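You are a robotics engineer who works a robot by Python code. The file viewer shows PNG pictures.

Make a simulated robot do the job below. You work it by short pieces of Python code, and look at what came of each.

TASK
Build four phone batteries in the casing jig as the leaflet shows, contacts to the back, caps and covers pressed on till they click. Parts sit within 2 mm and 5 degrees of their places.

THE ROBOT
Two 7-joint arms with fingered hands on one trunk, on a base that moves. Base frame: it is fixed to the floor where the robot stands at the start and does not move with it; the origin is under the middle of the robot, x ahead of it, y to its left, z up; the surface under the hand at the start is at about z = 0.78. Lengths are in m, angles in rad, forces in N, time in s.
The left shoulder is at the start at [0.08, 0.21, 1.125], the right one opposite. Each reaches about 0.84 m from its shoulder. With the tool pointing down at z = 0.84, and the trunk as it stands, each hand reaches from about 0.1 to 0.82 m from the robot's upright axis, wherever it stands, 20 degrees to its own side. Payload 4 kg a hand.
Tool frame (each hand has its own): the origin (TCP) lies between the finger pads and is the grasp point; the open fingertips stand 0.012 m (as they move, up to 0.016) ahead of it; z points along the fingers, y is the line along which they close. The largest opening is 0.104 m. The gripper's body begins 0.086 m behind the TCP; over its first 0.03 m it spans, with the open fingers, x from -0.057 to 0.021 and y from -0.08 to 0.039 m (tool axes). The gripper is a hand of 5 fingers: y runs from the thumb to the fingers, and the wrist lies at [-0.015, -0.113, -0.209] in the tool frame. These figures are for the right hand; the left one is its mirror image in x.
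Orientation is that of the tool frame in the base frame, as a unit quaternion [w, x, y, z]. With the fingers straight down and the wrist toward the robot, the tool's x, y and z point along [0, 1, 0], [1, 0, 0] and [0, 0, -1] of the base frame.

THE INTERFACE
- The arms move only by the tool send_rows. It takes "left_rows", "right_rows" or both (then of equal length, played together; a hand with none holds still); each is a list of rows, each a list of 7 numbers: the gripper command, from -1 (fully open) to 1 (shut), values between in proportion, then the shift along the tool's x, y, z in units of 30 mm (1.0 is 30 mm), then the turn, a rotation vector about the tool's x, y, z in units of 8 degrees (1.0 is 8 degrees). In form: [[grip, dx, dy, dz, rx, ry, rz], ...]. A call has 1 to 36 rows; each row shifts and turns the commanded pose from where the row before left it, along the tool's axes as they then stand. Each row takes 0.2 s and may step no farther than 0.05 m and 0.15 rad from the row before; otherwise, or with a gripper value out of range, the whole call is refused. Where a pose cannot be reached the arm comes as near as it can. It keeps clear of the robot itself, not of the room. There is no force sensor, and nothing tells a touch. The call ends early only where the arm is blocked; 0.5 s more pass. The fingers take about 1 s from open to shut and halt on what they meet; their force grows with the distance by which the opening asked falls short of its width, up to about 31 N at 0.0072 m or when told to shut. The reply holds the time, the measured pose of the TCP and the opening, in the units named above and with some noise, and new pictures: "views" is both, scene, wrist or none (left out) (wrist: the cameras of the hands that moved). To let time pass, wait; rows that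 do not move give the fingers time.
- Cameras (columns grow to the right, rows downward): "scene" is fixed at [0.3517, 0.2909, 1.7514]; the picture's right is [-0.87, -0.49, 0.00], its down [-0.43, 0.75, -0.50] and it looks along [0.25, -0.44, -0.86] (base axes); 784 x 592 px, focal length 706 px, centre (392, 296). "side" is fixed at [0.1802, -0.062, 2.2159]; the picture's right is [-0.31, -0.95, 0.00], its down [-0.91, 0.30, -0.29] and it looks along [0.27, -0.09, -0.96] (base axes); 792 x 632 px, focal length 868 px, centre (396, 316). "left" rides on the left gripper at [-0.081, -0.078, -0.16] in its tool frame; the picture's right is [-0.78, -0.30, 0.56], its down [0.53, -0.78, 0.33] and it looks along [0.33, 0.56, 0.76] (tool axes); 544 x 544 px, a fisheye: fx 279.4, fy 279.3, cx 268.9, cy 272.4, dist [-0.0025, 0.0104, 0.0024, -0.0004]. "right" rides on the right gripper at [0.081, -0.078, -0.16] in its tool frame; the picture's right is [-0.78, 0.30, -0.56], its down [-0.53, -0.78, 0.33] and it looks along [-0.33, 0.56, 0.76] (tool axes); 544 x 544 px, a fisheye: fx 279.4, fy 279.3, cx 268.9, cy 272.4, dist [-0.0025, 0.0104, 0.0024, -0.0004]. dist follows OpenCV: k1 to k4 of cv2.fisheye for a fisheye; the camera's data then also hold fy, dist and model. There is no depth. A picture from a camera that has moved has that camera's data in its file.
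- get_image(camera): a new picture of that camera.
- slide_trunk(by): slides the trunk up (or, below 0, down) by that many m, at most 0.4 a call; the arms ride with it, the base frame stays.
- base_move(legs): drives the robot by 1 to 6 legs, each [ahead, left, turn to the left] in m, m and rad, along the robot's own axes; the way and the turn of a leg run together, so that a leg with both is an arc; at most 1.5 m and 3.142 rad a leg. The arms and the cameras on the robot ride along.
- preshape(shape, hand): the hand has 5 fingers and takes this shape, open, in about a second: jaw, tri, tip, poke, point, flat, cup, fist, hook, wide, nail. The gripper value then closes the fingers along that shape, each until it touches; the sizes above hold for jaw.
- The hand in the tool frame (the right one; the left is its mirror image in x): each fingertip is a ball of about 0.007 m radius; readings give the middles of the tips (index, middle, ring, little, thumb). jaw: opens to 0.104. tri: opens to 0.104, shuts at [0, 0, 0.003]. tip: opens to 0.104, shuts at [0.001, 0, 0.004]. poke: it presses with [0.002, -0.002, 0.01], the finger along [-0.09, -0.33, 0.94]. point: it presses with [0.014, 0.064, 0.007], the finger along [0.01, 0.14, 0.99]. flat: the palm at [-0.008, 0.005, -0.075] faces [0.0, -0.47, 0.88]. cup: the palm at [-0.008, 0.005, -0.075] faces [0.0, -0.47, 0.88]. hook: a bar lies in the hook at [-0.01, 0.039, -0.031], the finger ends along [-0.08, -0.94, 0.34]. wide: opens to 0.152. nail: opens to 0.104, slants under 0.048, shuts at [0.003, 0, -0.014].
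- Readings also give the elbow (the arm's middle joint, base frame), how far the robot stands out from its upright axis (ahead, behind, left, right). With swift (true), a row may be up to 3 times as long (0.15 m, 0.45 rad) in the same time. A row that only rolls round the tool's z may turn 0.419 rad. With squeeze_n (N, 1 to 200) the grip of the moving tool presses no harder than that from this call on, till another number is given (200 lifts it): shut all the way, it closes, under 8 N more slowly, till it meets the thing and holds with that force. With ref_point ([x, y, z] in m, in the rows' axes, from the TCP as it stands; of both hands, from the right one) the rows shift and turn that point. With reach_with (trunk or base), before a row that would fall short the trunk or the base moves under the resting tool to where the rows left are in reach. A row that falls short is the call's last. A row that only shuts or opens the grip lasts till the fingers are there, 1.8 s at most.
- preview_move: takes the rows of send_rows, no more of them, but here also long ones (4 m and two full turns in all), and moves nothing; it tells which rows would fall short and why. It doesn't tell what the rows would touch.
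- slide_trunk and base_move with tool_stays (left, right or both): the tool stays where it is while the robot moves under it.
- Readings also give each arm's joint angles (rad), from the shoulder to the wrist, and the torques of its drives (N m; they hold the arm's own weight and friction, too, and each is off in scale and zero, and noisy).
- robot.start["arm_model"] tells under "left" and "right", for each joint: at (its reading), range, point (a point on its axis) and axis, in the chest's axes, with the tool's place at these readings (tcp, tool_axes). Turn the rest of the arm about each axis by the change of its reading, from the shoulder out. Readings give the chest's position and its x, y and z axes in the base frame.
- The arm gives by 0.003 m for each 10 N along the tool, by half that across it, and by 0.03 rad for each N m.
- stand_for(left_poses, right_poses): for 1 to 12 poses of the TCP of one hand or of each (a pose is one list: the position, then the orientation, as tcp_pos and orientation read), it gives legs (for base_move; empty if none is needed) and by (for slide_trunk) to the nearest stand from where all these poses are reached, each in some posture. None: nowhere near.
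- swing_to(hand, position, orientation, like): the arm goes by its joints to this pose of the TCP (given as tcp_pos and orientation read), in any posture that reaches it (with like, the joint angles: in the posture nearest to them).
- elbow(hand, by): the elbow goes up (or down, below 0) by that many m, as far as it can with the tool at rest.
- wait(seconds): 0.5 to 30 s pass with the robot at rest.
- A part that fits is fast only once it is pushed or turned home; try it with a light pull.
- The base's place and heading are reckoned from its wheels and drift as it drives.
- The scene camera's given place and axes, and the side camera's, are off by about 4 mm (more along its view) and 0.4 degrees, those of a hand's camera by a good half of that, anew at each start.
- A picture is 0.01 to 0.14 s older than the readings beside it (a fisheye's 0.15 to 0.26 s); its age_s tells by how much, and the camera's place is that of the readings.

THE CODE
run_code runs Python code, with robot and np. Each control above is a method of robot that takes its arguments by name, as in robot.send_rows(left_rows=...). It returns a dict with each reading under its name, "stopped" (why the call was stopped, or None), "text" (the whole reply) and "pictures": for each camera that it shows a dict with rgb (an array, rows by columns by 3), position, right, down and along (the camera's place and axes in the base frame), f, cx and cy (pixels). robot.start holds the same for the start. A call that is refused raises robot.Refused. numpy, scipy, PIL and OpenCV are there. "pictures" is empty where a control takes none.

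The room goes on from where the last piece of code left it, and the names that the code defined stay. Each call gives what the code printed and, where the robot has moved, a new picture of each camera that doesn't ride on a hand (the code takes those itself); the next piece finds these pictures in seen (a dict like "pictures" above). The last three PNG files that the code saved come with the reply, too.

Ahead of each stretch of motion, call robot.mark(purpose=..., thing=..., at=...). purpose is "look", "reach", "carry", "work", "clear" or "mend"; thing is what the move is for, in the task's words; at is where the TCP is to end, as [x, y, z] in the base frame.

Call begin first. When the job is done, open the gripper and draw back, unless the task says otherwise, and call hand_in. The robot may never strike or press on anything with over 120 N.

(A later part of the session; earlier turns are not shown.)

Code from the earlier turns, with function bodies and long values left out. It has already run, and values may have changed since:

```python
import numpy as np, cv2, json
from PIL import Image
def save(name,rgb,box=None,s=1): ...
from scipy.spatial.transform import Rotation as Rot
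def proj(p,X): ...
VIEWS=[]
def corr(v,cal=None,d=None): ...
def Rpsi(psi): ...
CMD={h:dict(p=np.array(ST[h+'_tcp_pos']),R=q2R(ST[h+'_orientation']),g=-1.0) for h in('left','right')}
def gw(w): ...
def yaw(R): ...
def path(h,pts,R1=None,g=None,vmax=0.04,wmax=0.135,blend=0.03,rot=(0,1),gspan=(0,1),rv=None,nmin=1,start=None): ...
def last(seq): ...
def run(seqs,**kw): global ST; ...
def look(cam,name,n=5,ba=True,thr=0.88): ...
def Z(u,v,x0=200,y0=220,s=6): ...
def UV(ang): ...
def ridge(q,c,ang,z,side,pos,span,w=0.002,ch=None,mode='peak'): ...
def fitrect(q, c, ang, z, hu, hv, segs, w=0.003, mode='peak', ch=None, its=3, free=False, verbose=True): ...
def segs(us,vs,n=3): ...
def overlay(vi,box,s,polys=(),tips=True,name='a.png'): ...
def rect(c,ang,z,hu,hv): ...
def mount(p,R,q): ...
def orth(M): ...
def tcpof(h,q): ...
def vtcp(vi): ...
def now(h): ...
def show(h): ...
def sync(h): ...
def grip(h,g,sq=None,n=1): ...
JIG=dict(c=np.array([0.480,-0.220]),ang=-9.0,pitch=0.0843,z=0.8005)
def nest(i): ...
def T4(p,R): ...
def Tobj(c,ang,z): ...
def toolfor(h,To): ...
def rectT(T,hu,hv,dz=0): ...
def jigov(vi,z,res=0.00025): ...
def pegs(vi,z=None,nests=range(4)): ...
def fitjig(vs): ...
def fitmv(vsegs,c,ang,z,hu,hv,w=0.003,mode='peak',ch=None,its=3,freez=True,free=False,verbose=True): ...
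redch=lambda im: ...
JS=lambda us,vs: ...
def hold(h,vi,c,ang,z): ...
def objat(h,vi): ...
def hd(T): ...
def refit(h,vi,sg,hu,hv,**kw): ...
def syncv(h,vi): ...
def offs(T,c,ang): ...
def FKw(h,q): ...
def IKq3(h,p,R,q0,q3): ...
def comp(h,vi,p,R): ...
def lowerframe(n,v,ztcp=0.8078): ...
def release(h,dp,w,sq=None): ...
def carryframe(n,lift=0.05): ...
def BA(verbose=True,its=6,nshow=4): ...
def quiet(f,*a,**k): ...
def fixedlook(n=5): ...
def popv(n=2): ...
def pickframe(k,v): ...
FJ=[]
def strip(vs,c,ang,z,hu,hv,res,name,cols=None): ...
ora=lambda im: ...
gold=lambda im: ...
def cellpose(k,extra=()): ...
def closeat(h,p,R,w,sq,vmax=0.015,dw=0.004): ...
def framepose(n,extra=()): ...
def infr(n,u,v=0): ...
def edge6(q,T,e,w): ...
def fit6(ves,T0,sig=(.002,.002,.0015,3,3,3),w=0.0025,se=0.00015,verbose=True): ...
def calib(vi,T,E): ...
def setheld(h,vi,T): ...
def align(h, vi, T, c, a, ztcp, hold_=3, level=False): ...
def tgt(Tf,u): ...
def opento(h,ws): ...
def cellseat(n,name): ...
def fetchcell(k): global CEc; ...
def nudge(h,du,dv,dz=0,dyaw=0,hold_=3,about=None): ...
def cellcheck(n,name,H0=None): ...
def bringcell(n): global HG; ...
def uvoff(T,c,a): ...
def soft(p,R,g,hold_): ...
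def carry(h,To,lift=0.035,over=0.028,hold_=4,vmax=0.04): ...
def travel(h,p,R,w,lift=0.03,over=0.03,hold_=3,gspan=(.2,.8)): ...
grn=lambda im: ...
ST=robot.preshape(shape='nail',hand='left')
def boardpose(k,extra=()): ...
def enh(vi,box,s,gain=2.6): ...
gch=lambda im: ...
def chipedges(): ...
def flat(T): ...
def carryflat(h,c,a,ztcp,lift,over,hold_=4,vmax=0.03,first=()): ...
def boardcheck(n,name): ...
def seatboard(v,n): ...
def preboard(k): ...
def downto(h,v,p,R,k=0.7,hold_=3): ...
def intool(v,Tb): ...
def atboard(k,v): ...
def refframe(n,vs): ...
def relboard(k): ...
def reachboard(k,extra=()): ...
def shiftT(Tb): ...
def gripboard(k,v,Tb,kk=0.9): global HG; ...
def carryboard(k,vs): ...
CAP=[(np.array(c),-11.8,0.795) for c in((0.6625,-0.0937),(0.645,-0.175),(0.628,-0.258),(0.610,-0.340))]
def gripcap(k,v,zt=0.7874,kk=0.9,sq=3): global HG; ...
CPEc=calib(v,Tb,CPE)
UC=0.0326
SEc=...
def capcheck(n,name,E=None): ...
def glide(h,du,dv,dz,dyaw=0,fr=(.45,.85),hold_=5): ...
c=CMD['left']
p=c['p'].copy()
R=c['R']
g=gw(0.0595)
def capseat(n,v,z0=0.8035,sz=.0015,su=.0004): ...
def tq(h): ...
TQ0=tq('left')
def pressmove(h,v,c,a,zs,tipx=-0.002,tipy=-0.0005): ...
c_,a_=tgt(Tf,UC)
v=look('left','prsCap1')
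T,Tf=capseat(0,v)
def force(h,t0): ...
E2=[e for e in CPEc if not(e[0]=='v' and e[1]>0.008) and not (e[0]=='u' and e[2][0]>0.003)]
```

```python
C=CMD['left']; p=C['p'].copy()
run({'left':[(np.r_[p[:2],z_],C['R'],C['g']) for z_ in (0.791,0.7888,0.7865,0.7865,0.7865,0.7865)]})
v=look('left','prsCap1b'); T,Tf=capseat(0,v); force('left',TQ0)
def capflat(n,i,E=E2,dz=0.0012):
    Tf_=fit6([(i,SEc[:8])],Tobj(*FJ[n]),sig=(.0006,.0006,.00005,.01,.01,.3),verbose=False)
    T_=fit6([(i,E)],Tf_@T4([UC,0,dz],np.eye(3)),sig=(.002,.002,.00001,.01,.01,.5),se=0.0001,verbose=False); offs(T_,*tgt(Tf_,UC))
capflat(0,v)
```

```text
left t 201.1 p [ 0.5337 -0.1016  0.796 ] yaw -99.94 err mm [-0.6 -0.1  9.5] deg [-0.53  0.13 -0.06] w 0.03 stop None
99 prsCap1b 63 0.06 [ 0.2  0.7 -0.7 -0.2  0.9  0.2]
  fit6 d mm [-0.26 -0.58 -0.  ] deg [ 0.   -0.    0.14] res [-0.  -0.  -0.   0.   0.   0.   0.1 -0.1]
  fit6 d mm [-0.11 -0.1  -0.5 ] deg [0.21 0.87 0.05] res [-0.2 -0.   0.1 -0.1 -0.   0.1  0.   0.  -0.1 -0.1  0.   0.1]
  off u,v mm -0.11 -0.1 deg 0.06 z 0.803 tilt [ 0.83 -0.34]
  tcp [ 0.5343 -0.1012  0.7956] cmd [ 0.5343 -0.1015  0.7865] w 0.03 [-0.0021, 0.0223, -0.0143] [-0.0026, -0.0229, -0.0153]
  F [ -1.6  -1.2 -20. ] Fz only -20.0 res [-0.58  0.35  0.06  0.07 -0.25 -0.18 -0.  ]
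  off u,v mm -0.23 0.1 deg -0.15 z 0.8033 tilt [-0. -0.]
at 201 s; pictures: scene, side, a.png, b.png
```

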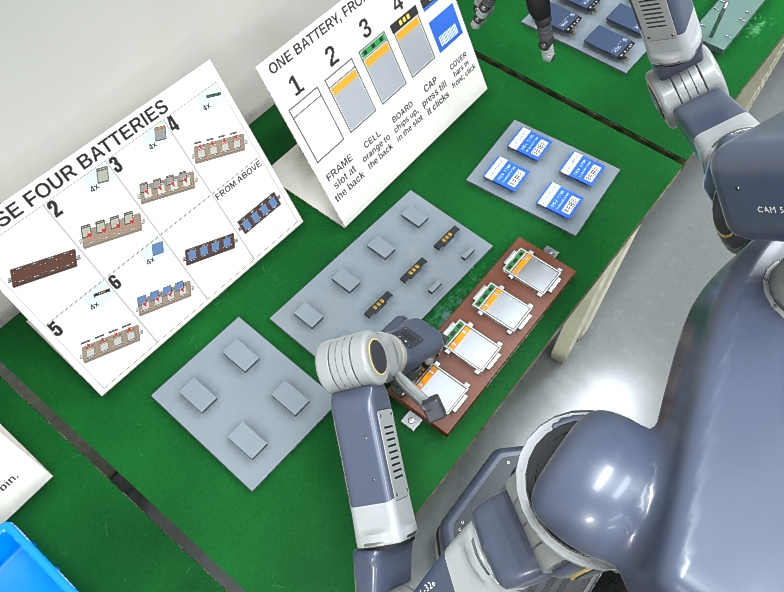

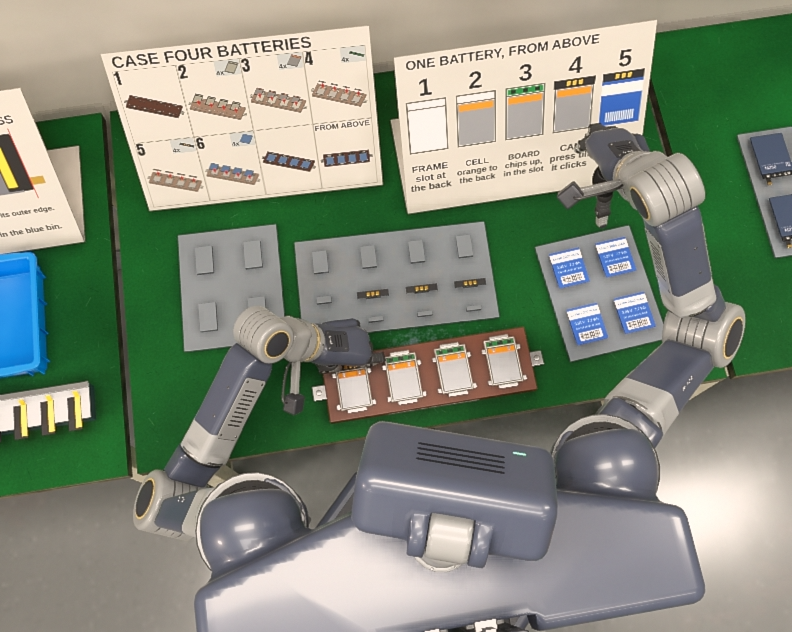

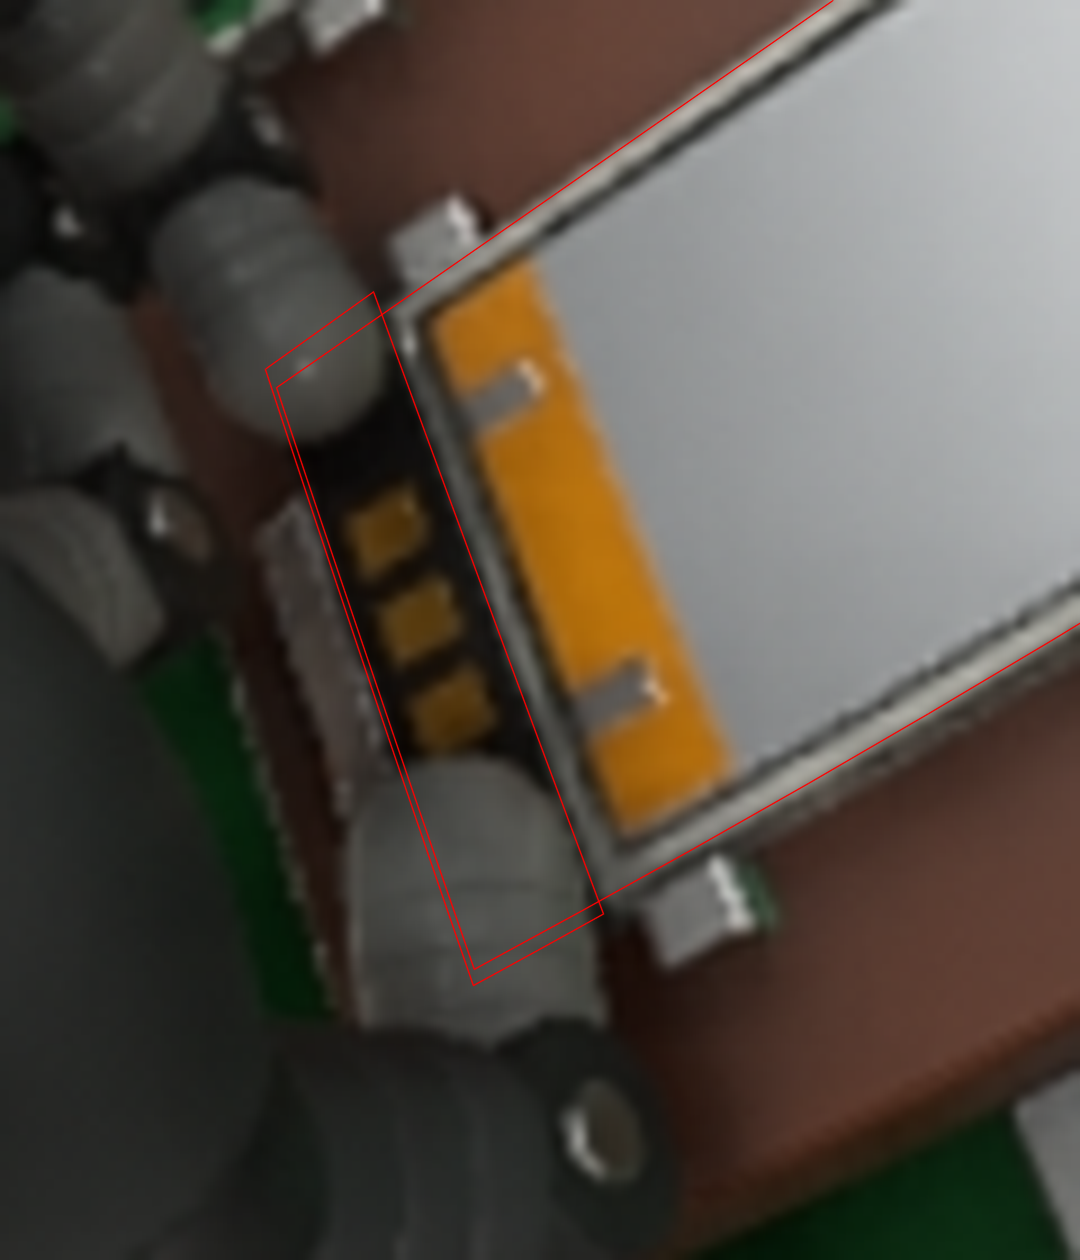

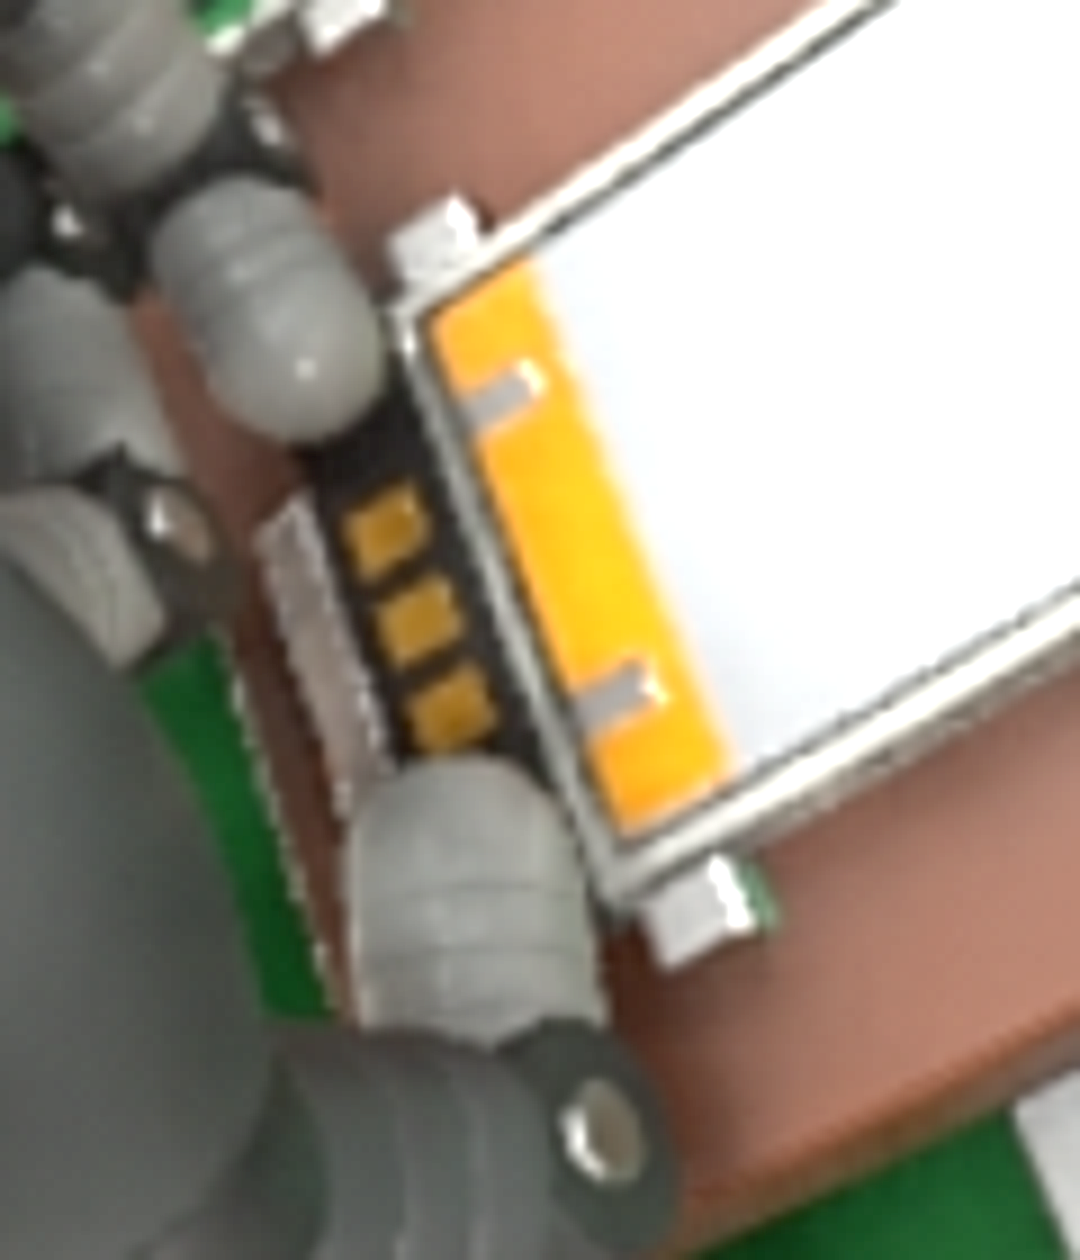

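```python
FJ[0]=(Tf[:2,3].copy(),hd(Tf),FJ[0][2])
def pullcap(n,Tf,err=np.array([0.0005,0.0009])):
    c_,a_=tgt(Tf,UC); U,V=UV(a_); C=CMD['left']; p0=C['p'].copy(); R=C['R']; g0=C['g']; q=c_+0.0007*V[:2]-err
    robot.mark(purpose='work',thing='cap %d'%(n+1),at=[float(c_[0]),float(c_[1]),0.799])
    P=lambda z_,f=1: np.r_[p0[:2]+(q-p0[:2])*f,z_]
    seq=[(P(0.792,0),R,g0),(P(0.798,0),R,g0),(P(0.803,0),R,g0),(P(0.8065,.5),R,gw(.04)),(P(0.8075),R,gw(.05)),(P(0.8075),R,gw(.0595)),(P(0.806),R,gw(.0595)),(P(0.802),R,gw(.0595)),(P(0.799),R,gw(.0595)),(P(0.7975),R,gw(.0595)),(P(0.796),R,gw(.056)),(P(0.796),R,gw(.0525))]+[(P(0.796),R,gw(.047))]*3
    run({'left':seq[:4]},squeeze_n=200); run({'left':seq[4:]},squeeze_n=4) if False else None
    return seq,P,R
c_,a_=tgt(Tf,UC); U,V=UV(a_); C=CMD['left']; p0=C['p'].copy(); R=C['R']; g0=C['g']; q=c_+0.0007*V[:2]-np.array([0.0005,0.0009])
robot.mark(purpose='work',thing='cap 1',at=[float(c_[0]),float(c_[1]),0.799])
P=lambda z_,f=1: np.r_[p0[:2]+(q-p0[:2])*f,z_]
seq=[(P(0.792,0),R,g0),(P(0.798,0),R,g0),(P(0.803,0),R,g0),(P(0.8065,.5),R,gw(.04)),(P(0.8075),R,gw(.05)),(P(0.8075),R,gw(.0595)),(P(0.806),R,gw(.0595)),(P(0.802),R,gw(.0595)),(P(0.799),R,gw(.0595)),(P(0.7975),R,gw(.0595)),(P(0.796),R,gw(.056)),(P(0.796),R,gw(.0525))]+[(P(0.796),R,gw(.047))]*4
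seq+=[(P(0.7975),R,gw(.047))]+[(P(0.799),R,gw(.047))]*4
run({'left':seq},squeeze_n=4)
v=look('left','pullCap1')
Tf2=fit6([(v,SEc[:8])],Tobj(*FJ[0]),sig=(.0003,.0003,.002,2,3,.3)); T,Tf_=capseat(0,v,z0=0.805)
```

```text
left t 206.0 p [ 0.5319 -0.1001  0.7998] yaw -100.03 err mm [-0.   0.7  0.8] deg [-0.14  0.32 -0.15] w 0.0531 stop None
100 pullCap1 64 0.07 [-0.5  0.2 -0.1  0.   0.5 -0.1]
  fit6 d mm [ 0.01  0.01 -0.56] deg [0.01 0.43 0.19] res [-0.   0.   0.   0.  -0.  -0.   0.1 -0.1]
  fit6 d mm [ 0.02  0.28 -0.01] deg [0.   0.   0.25] res [-0.1 -0.1 -0.   0.1  0.1  0.1  0.1 -0.1]
  fit6 d mm [-0.07 -0.06 -2.1 ] deg [0.08 1.64 0.46] res [-0.1  0.   0.1  0.  -0.   0.1  0.1 -0.1 -0.2  0.  -0.2  0.3]
  off u,v mm -0.07 -0.06 deg 0.47 z 0.8029 tilt [ 1.61 -0.32]
  tcp [ 0.5323 -0.0997  0.7997] cmd [ 0.5319 -0.1009  0.799 ] w 0.0531 [-0.0006, 0.0308, -0.0104] [-0.0004, -0.0316, -0.0117]
at 206 s; pictures: scene, side, a.png, b.png
```

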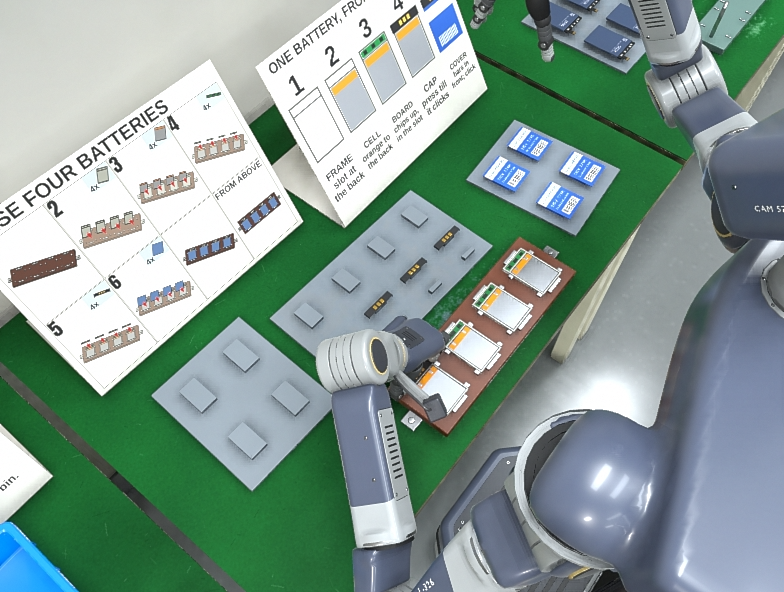

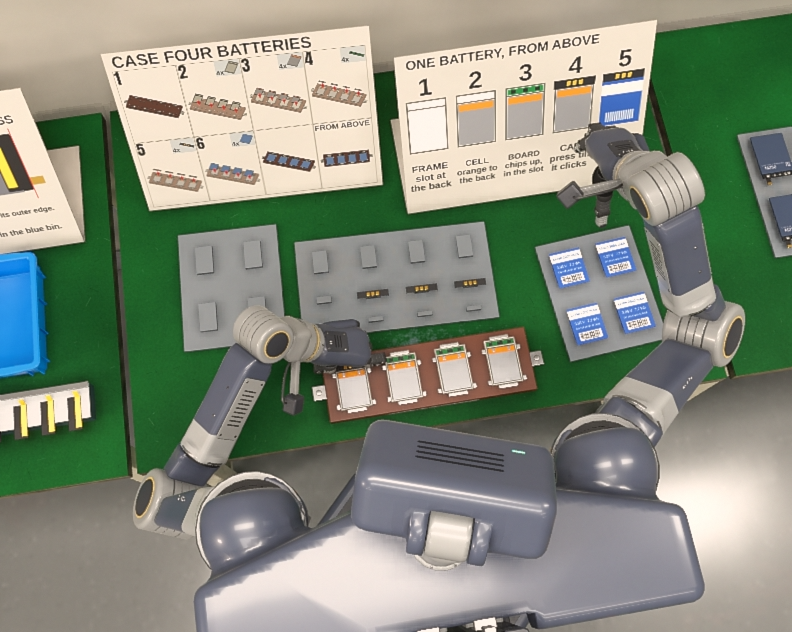

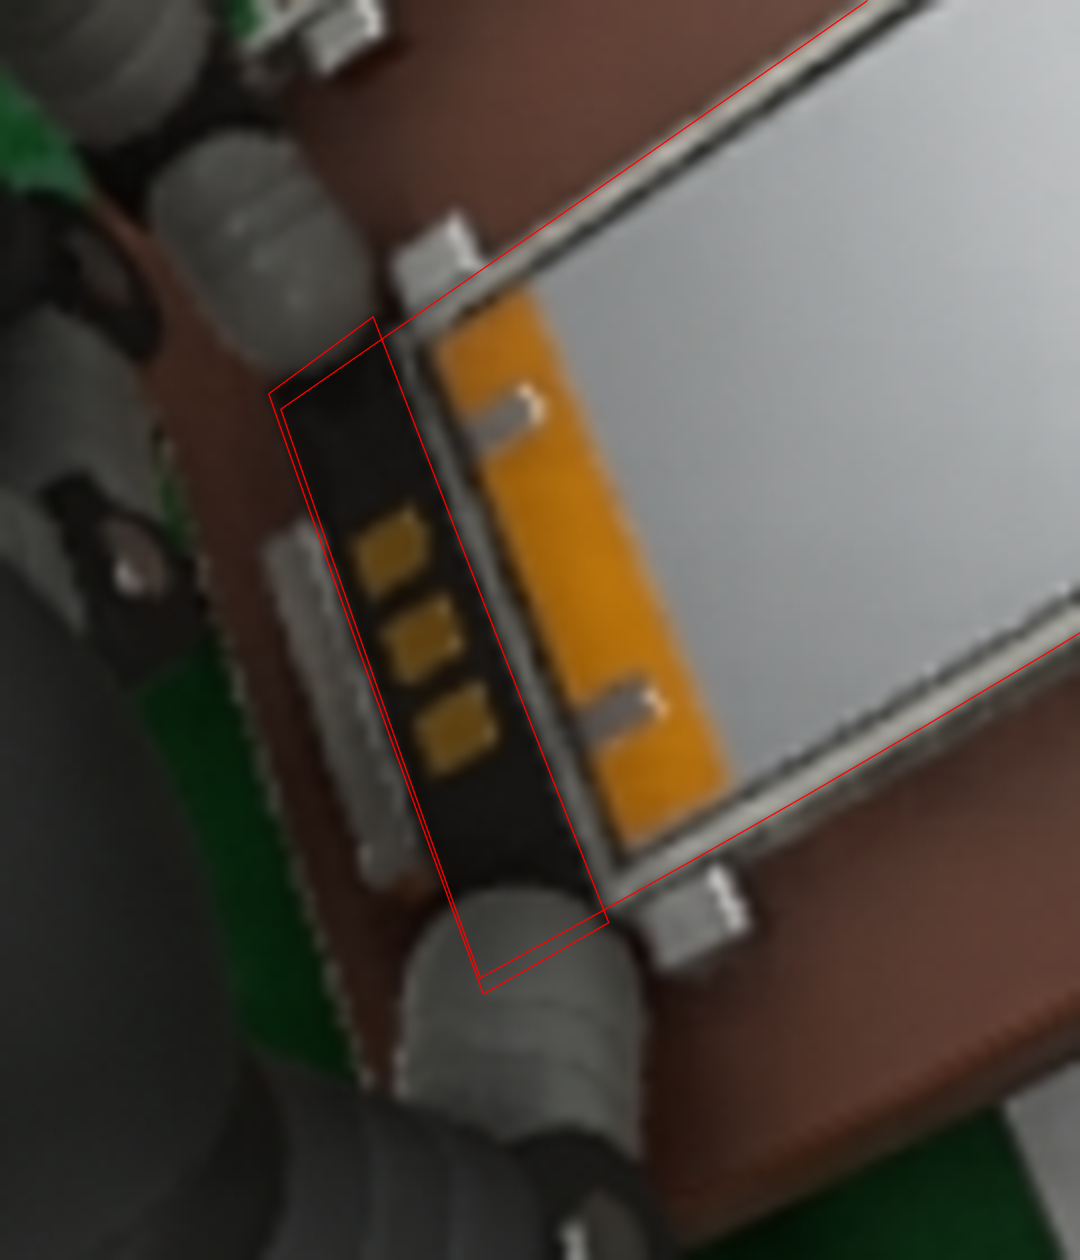

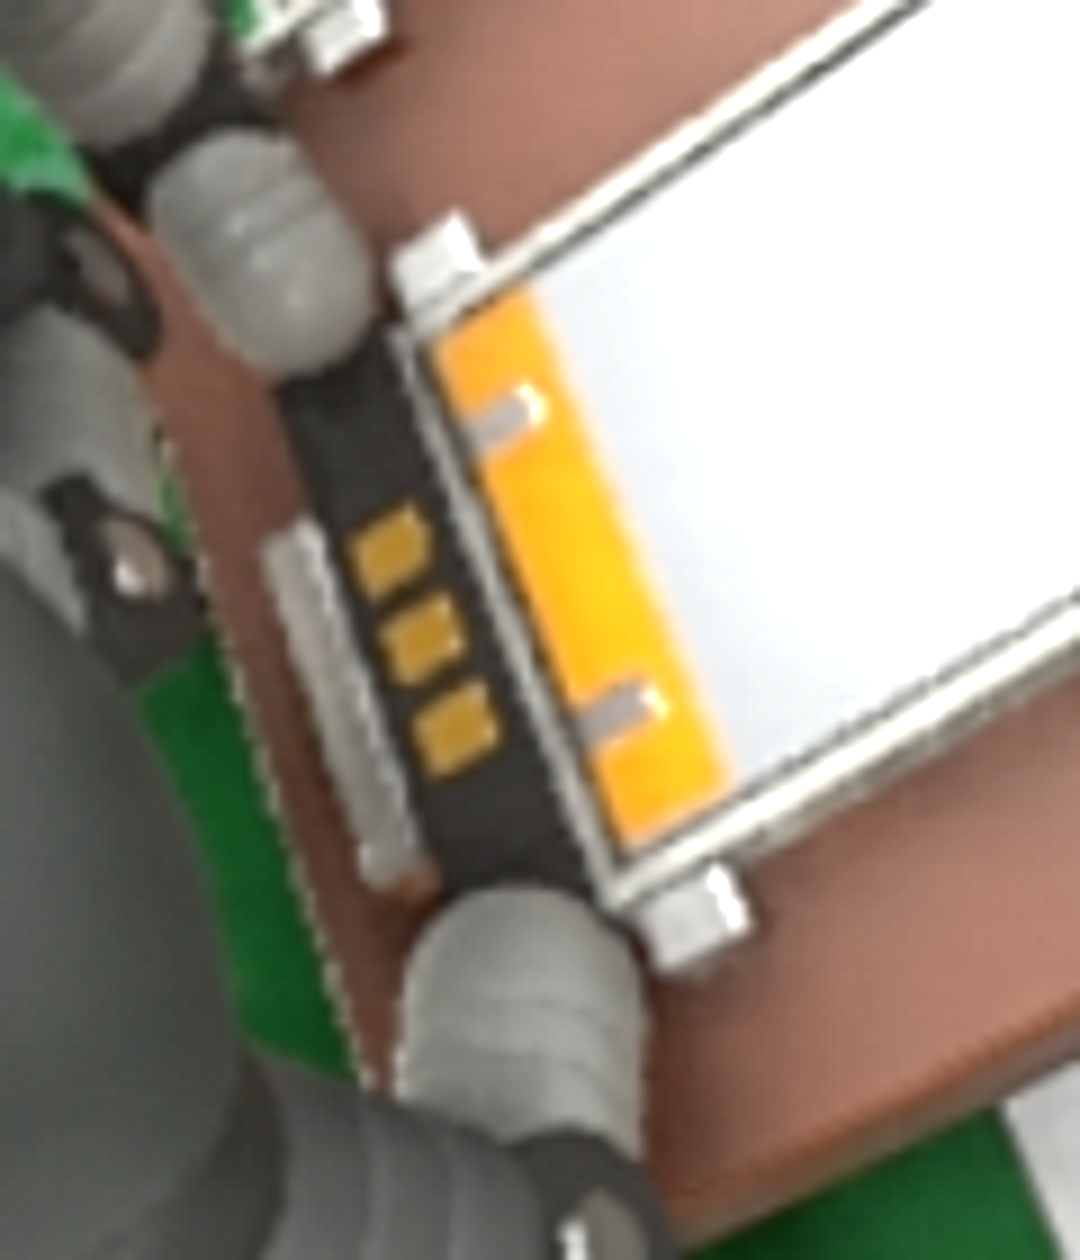

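```python
capflat(0,v)
def reachcap(k,first=(),err=np.array([0.0013,0.0011])):
    c,a,z=CAP[k]; U,V=UV(a); R=Rpsi(a-90); p=np.r_[c-err,0.7935]+0.0009*V
    robot.mark(purpose='reach',thing='cap %d'%(k+1),at=[float(c[0]),float(c[1]),0.7875])
    C=CMD['left']; p0=C['p']; g=gw(0.062); seq=[(np.r_[p0[:2],z_],C['R'],C['g']) for z_ in first]; st=last(seq) if seq else None
    seq+=path('left',[np.r_[p0[:2],0.83],p+[0,0,0.036],p+[0,0,.012]],R,g,blend=0.02,rot=(.1,.85),gspan=(.15,.75),start=st)
    seq+=[(p+[0,0,z_],R,g) for z_ in (0.008,0.0045,0.0018,0,0,0,0,0)]
    run({'left':seq},squeeze_n=200)
    v=look('left','atCap%d'%(k+1)); Tb=fit6([(v,CPEc)],Tobj(c,a,z),sig=(.001,.001,.00005,.02,.02,.1),se=0.0001); intool(v,Tb); CAP[k]=(Tb[:2,3].copy(),hd(Tb),z)
    overlay(v,(215,235,345,395),6,[rectT(Tb,.0058,.0273)]); return v,Tb
v,Tb=reachcap(1,first=(0.8015,0.805))
```

```text
off u,v mm -0.25 0.16 deg 0.57 z 0.8032 tilt [ 0. -0.]
left t 209.5 p [ 0.6453 -0.1761  0.7918] yaw -101.56 err mm [ 1.4  0.8 -1.7] deg [-0.03 -0.03  0.1 ] w 0.0618 stop None
101 atCap2 71 0.08 [ 1.  -0.1  1.1 -0.5 -0.6 -0.6]
  fit6 d mm [-0.11  0.02 -0.  ] deg [-0.    0.    0.01] res [ 0.   0.1 -0.  -0.1  0.   0.1 -0.1 -0.  -0.1  0.1  0.   0. ]
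  in tool mm [-0.12  0.16 -2.09] yaw -0.0 tcp [ 0.6451 -0.1765  0.7928] w 0.0618
at 210 s; pictures: scene, side, a.png
```

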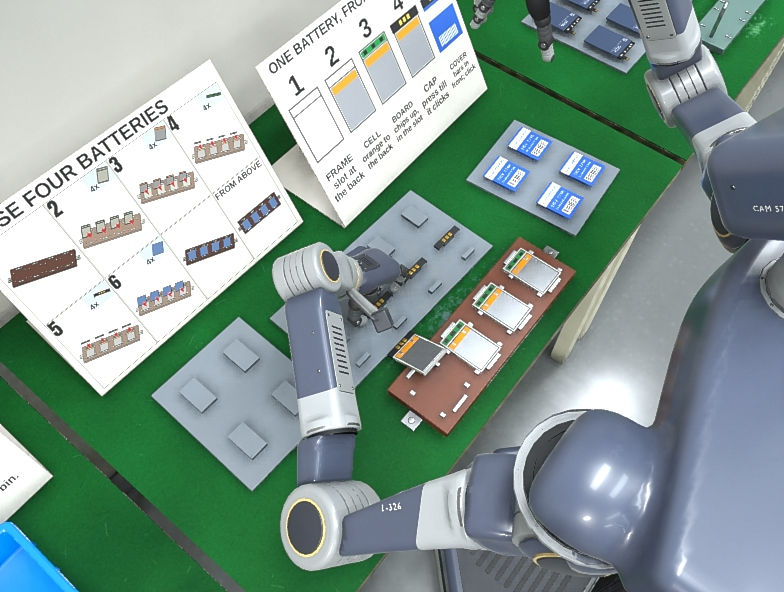

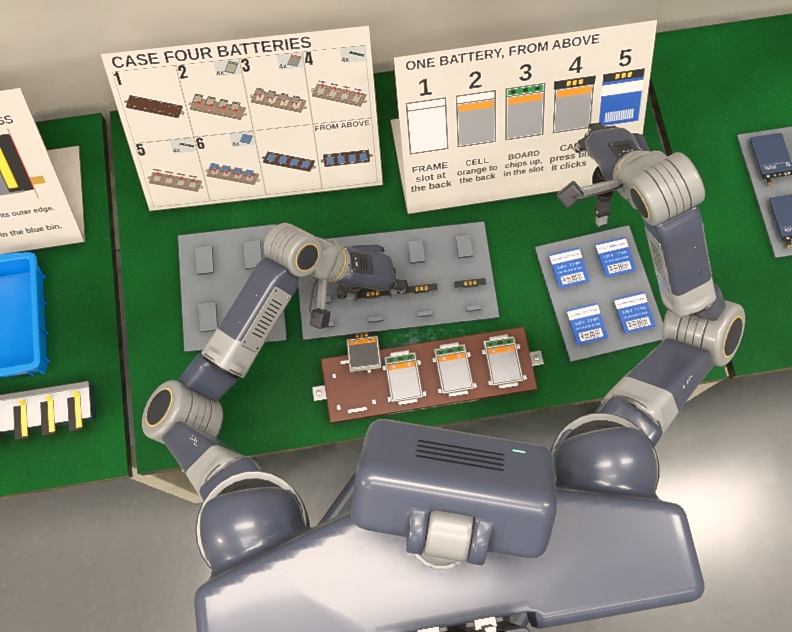

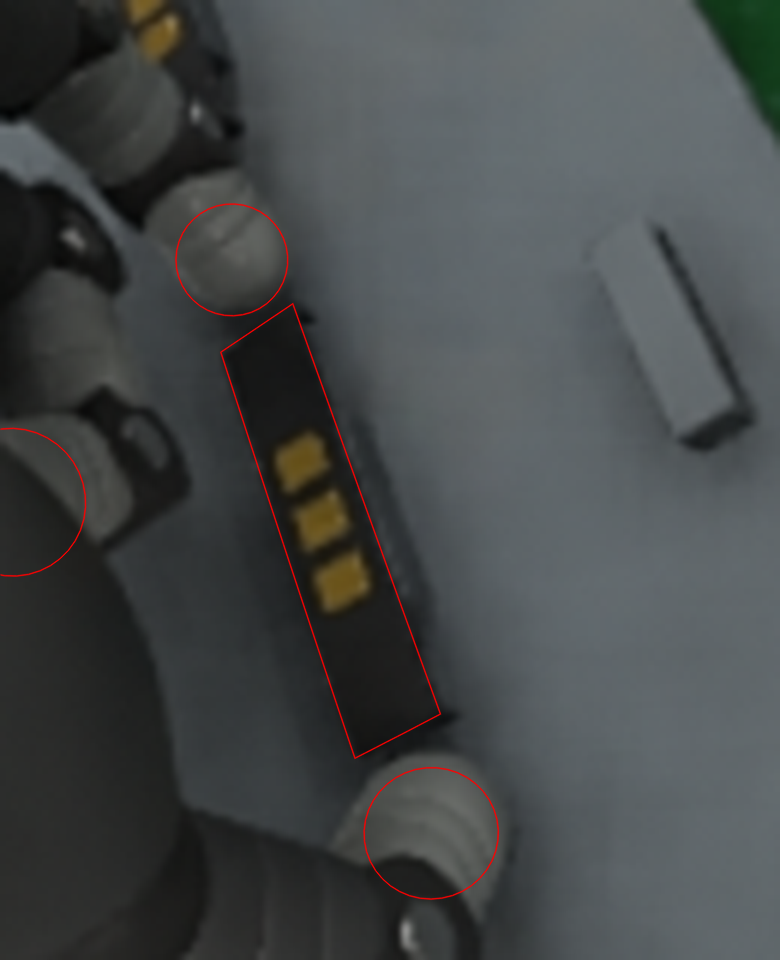

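```python
vs=fixedlook(); vr=look('right','r3',ba=False)
save('a.png',np.hstack([enh(vs[0],(375,305,505,445),6,1.0),enh(vs[1],(305,305,435,445),6,1.0)]))
save('b.png',np.array(Image.fromarray(VIEWS[v]['rgb']).resize((1360,1360),Image.BICUBIC)))
save('c.png',np.array(Image.fromarray(VIEWS[vr]['rgb']).resize((1088,1088),Image.BICUBIC)))
print(vs,vr)
```

```text
[102, 103] 104
at 210 s; pictures: a.png, b.png, c.png
```

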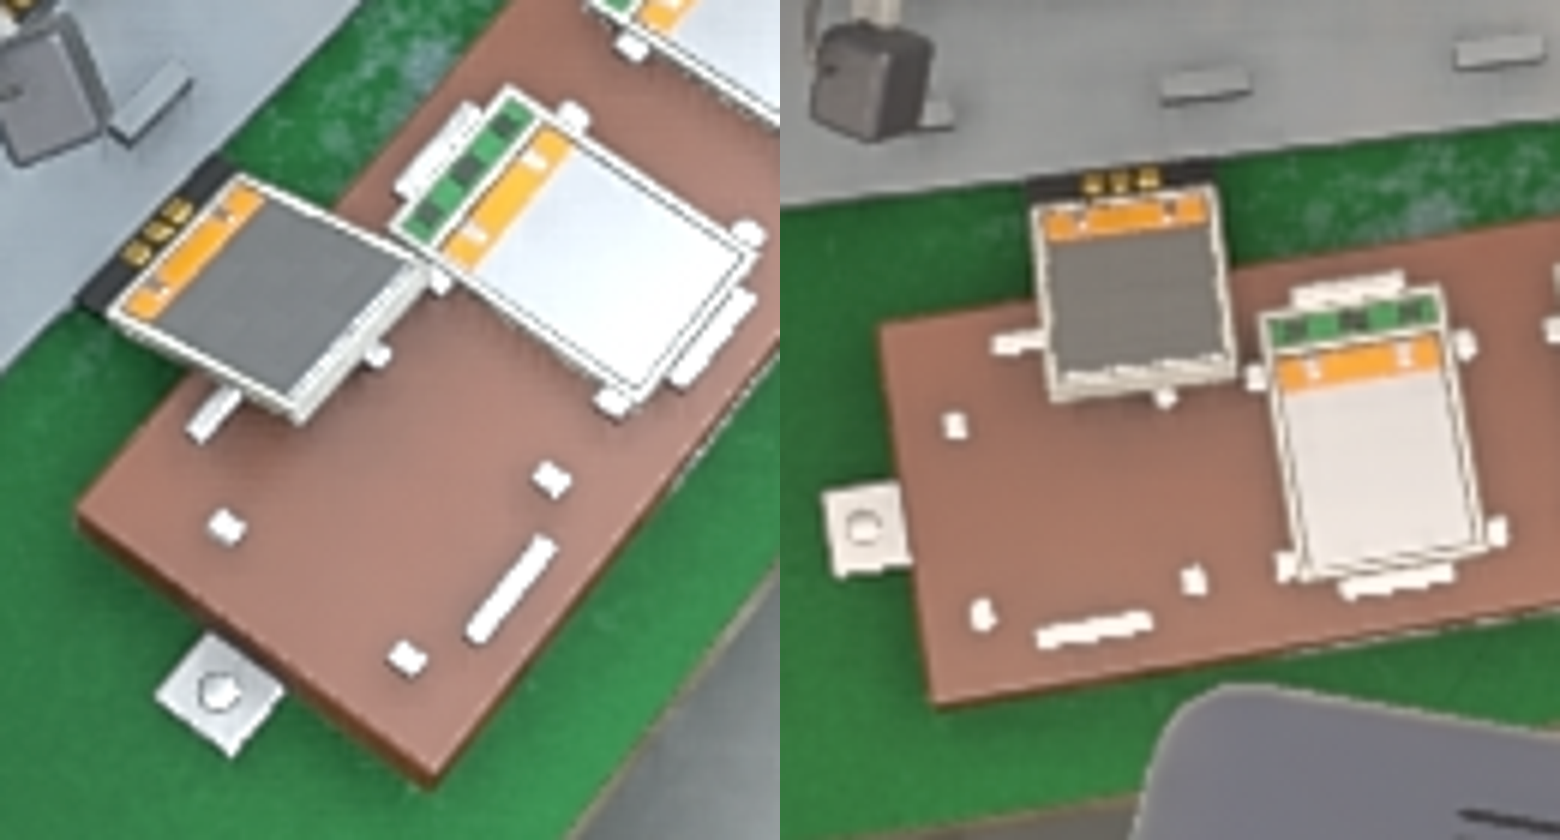

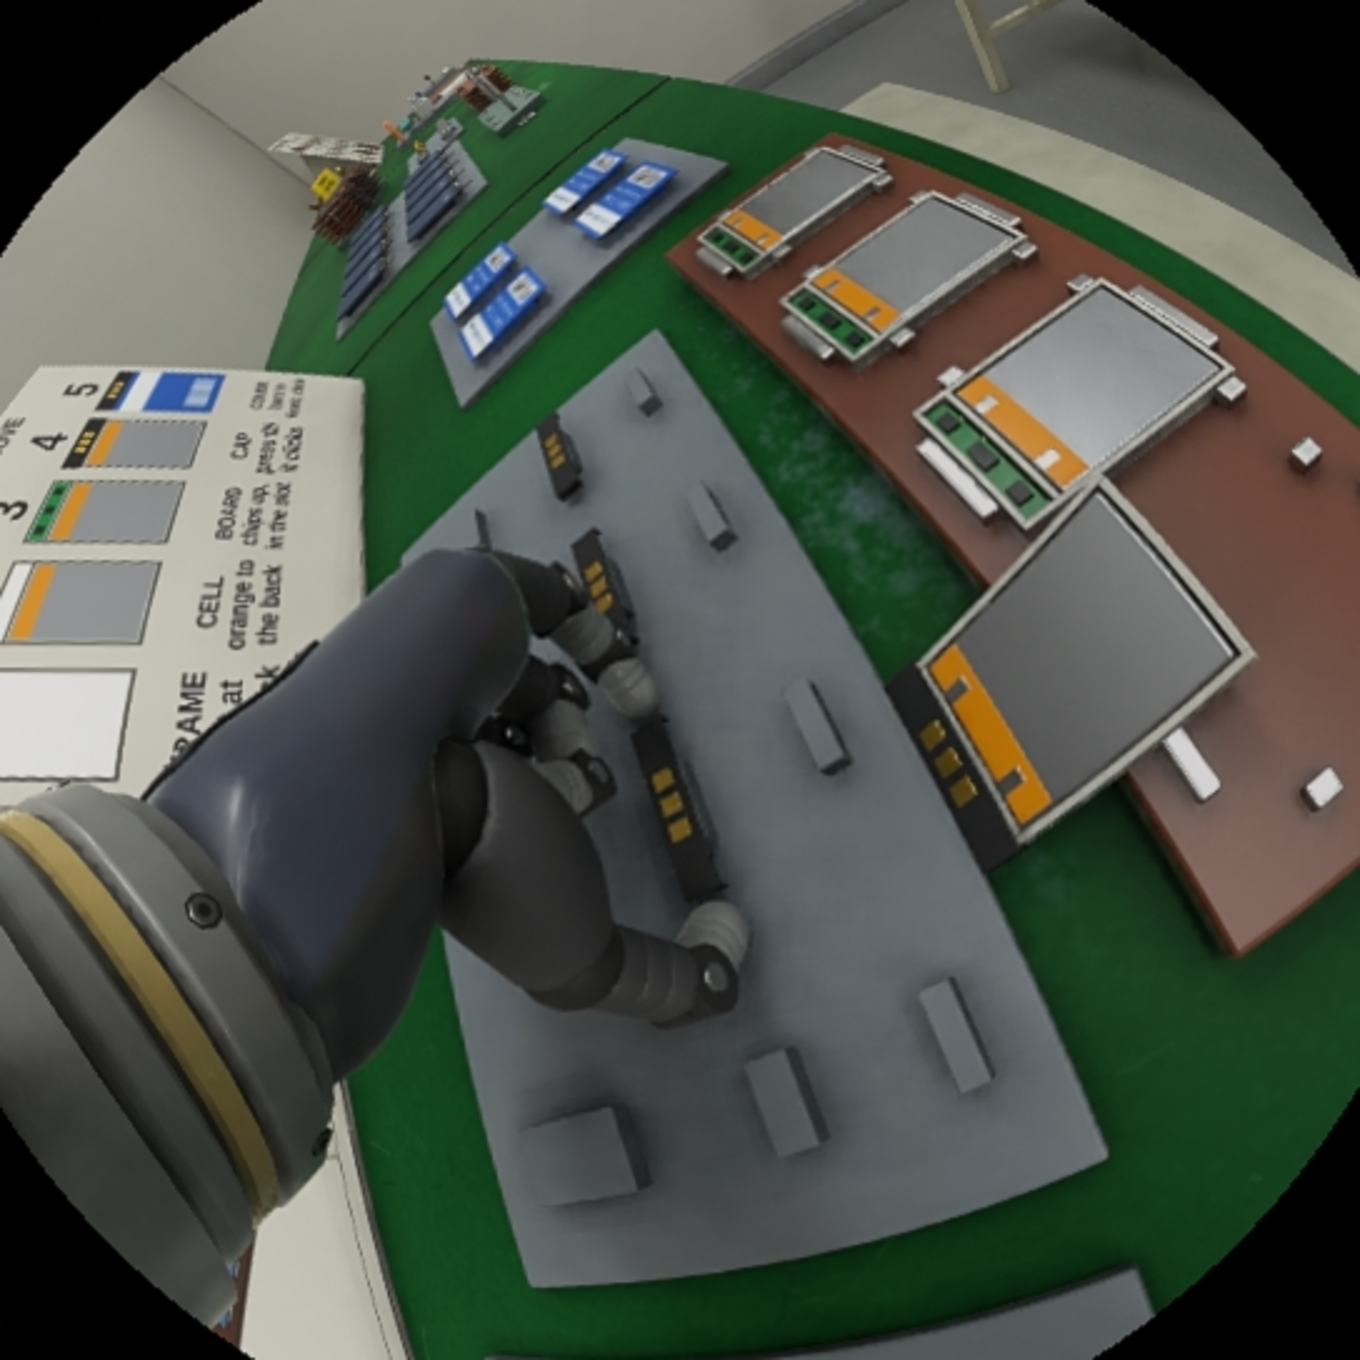

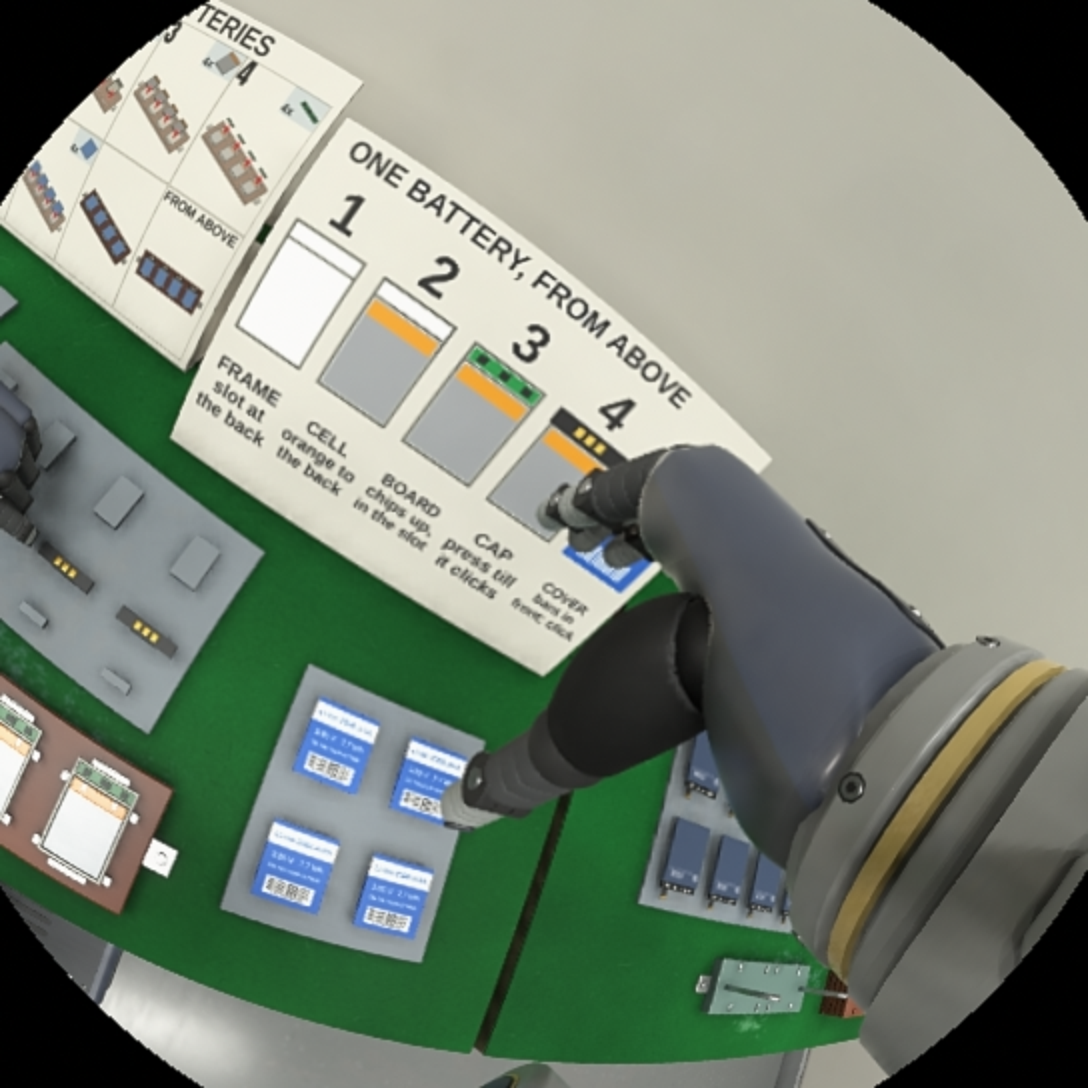

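```python
from scipy.optimize import least_squares
v1=v; q=corr(v1)
px=(np.array([(1100,485),(1250,655),(1022,838),(922,662)])+.5)/2.5-.5
Xo=np.array([(-.0375,-.025,0),(-.0375,.025,0),(.0265,.025,0),(.0265,-.025,0)])
def mk(x): return T4(x[:3],Rot.from_rotvec(x[3:]).as_matrix())
r=least_squares(lambda x:(proj(q,(mk(x)[:3,:3]@Xo.T).T+x[:3])-px).ravel(),np.r_[0.55,-0.125,0.805,0,0.45,-0.2]); TB=mk(r.x); print(r.fun.round(2),TB.round(4))
SEall=[('u',0.0265,sp,'peak',None) for sp in((-0.02,-0.008),(-0.008,0.004),(0.004,0.016))]+[('v',s_*0.025,sp,'peak',None) for s_ in(1,-1) for sp in((-0.033,-0.02),(-0.02,-0.005),(-0.005,0.008),(0.008,0.02))]+[('u',-0.0375,sp,'peak',None) for sp in((-0.022,-0.008),(-0.008,0.008),(0.008,0.022))]
CPF=[((e[0],e[1]+UC,e[2]) if e[0]=='u' else (e[0],e[1],(e[2][0]+UC,e[2][1]+UC)))+(e[3],e[4],0.0012) for e in CPEc]
TB=fit6([(v1,SEall+CPF),(102,SEall),(103,SEall)],TB,sig=(.003,.003,.003,5,5,5),w=0.0015)
print(TB.round(4),'pitch',np.degrees(np.arcsin(-TB[2,0])),'roll',np.degrees(np.arcsin(TB[2,1])),'hd',hd(TB))
for uu,vv,zz in((.0383,.0258,-.0065),(.0383,-.0258,-.0065),(-.0383,.0258,-.0065),(-.0383,-.0258,-.0065),(.0383,0,.001),(0,.0258,-.0065),(0,-.0258,-.0065)):
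    X=(TB@[uu,vv,zz,1])[:3]; c0=nest(0); U,V=UV(JIG['ang']); print((uu,vv,zz),X.round(4),'nest0 u,v',((X[:2]-c0[:2])@U[:2]*1e3).round(1),((X[:2]-c0[:2])@V[:2]*1e3).round(1))
overlay(v1,(340,175,520,365),7,[rectT(TB,.0383,.0258)],tips=False)
save('b.png',enh(v1,(340,175,520,365),7,1.5))
```

```text
[ 0.95 -0.84 -0.52  0.15 -0.07 -0.73 -0.35  1.4 ] [[ 0.9076  0.1876  0.3757  0.5512]
 [-0.183   0.9819 -0.0482 -0.1306]
 [-0.3779 -0.025   0.9255  0.798 ]
 [ 0.      0.      0.      1.    ]]
  fit6 d mm [0.06 0.28 2.97] deg [ 0.93  2.97 -0.22] res [-0.3 -0.3 -0.3  0.   0.   0.2  0.2  0.   0.  -0.  -0.   0.1  0.1  0.1 -0.   0.1  0.1 -0.1 -0.1  0.   0.2  0.2 -0.   0.  -0.1  0.2 -0.   0.   0.3 -0.2 -0.2 -0.2 -0.2 -0.3 -0.3 -0.3 -0.2 -0.1 -0.
  0.1 -0.  -0.1  0.   0.1 -0.   0.1 -0.3  0.   0.  -0.   0.  -0.2 -0.2  0.3]
[[ 0.8863  0.1974  0.419   0.5524]
 [-0.1835  0.9803 -0.0736 -0.1305]
 [-0.4253 -0.0116  0.905   0.8007]
 [ 0.      0.      0.      1.    ]] pitch 25.16831382529489 roll -0.6661107809382945 hd -11.698274870833531
(0.0383, 0.0258, -0.0065) [ 0.5887 -0.1118  0.7782] nest0 u,v 89.5 -1.4
(0.0383, -0.0258, -0.0065) [ 0.5786 -0.1624  0.7788] nest0 u,v 87.4 -52.9
(-0.0383, 0.0258, -0.0065) [ 0.5209 -0.0977  0.8108] nest0 u,v 20.2 1.7
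(-0.0383, -0.0258, -0.0065) [ 0.5107 -0.1483  0.8114] nest0 u,v 18.2 -49.8
(0.0383, 0, 0.001) [ 0.5868 -0.1376  0.7853] nest0 u,v 91.6 -27.2
(0, 0.0258, -0.0065) [ 0.5548 -0.1048  0.7945] nest0 u,v 54.8 0.2
(0, -0.0258, -0.0065) [ 0.5446 -0.1553  0.7951] nest0 u,v 52.8 -51.4
at 210 s; pictures: a.png, b.png
```

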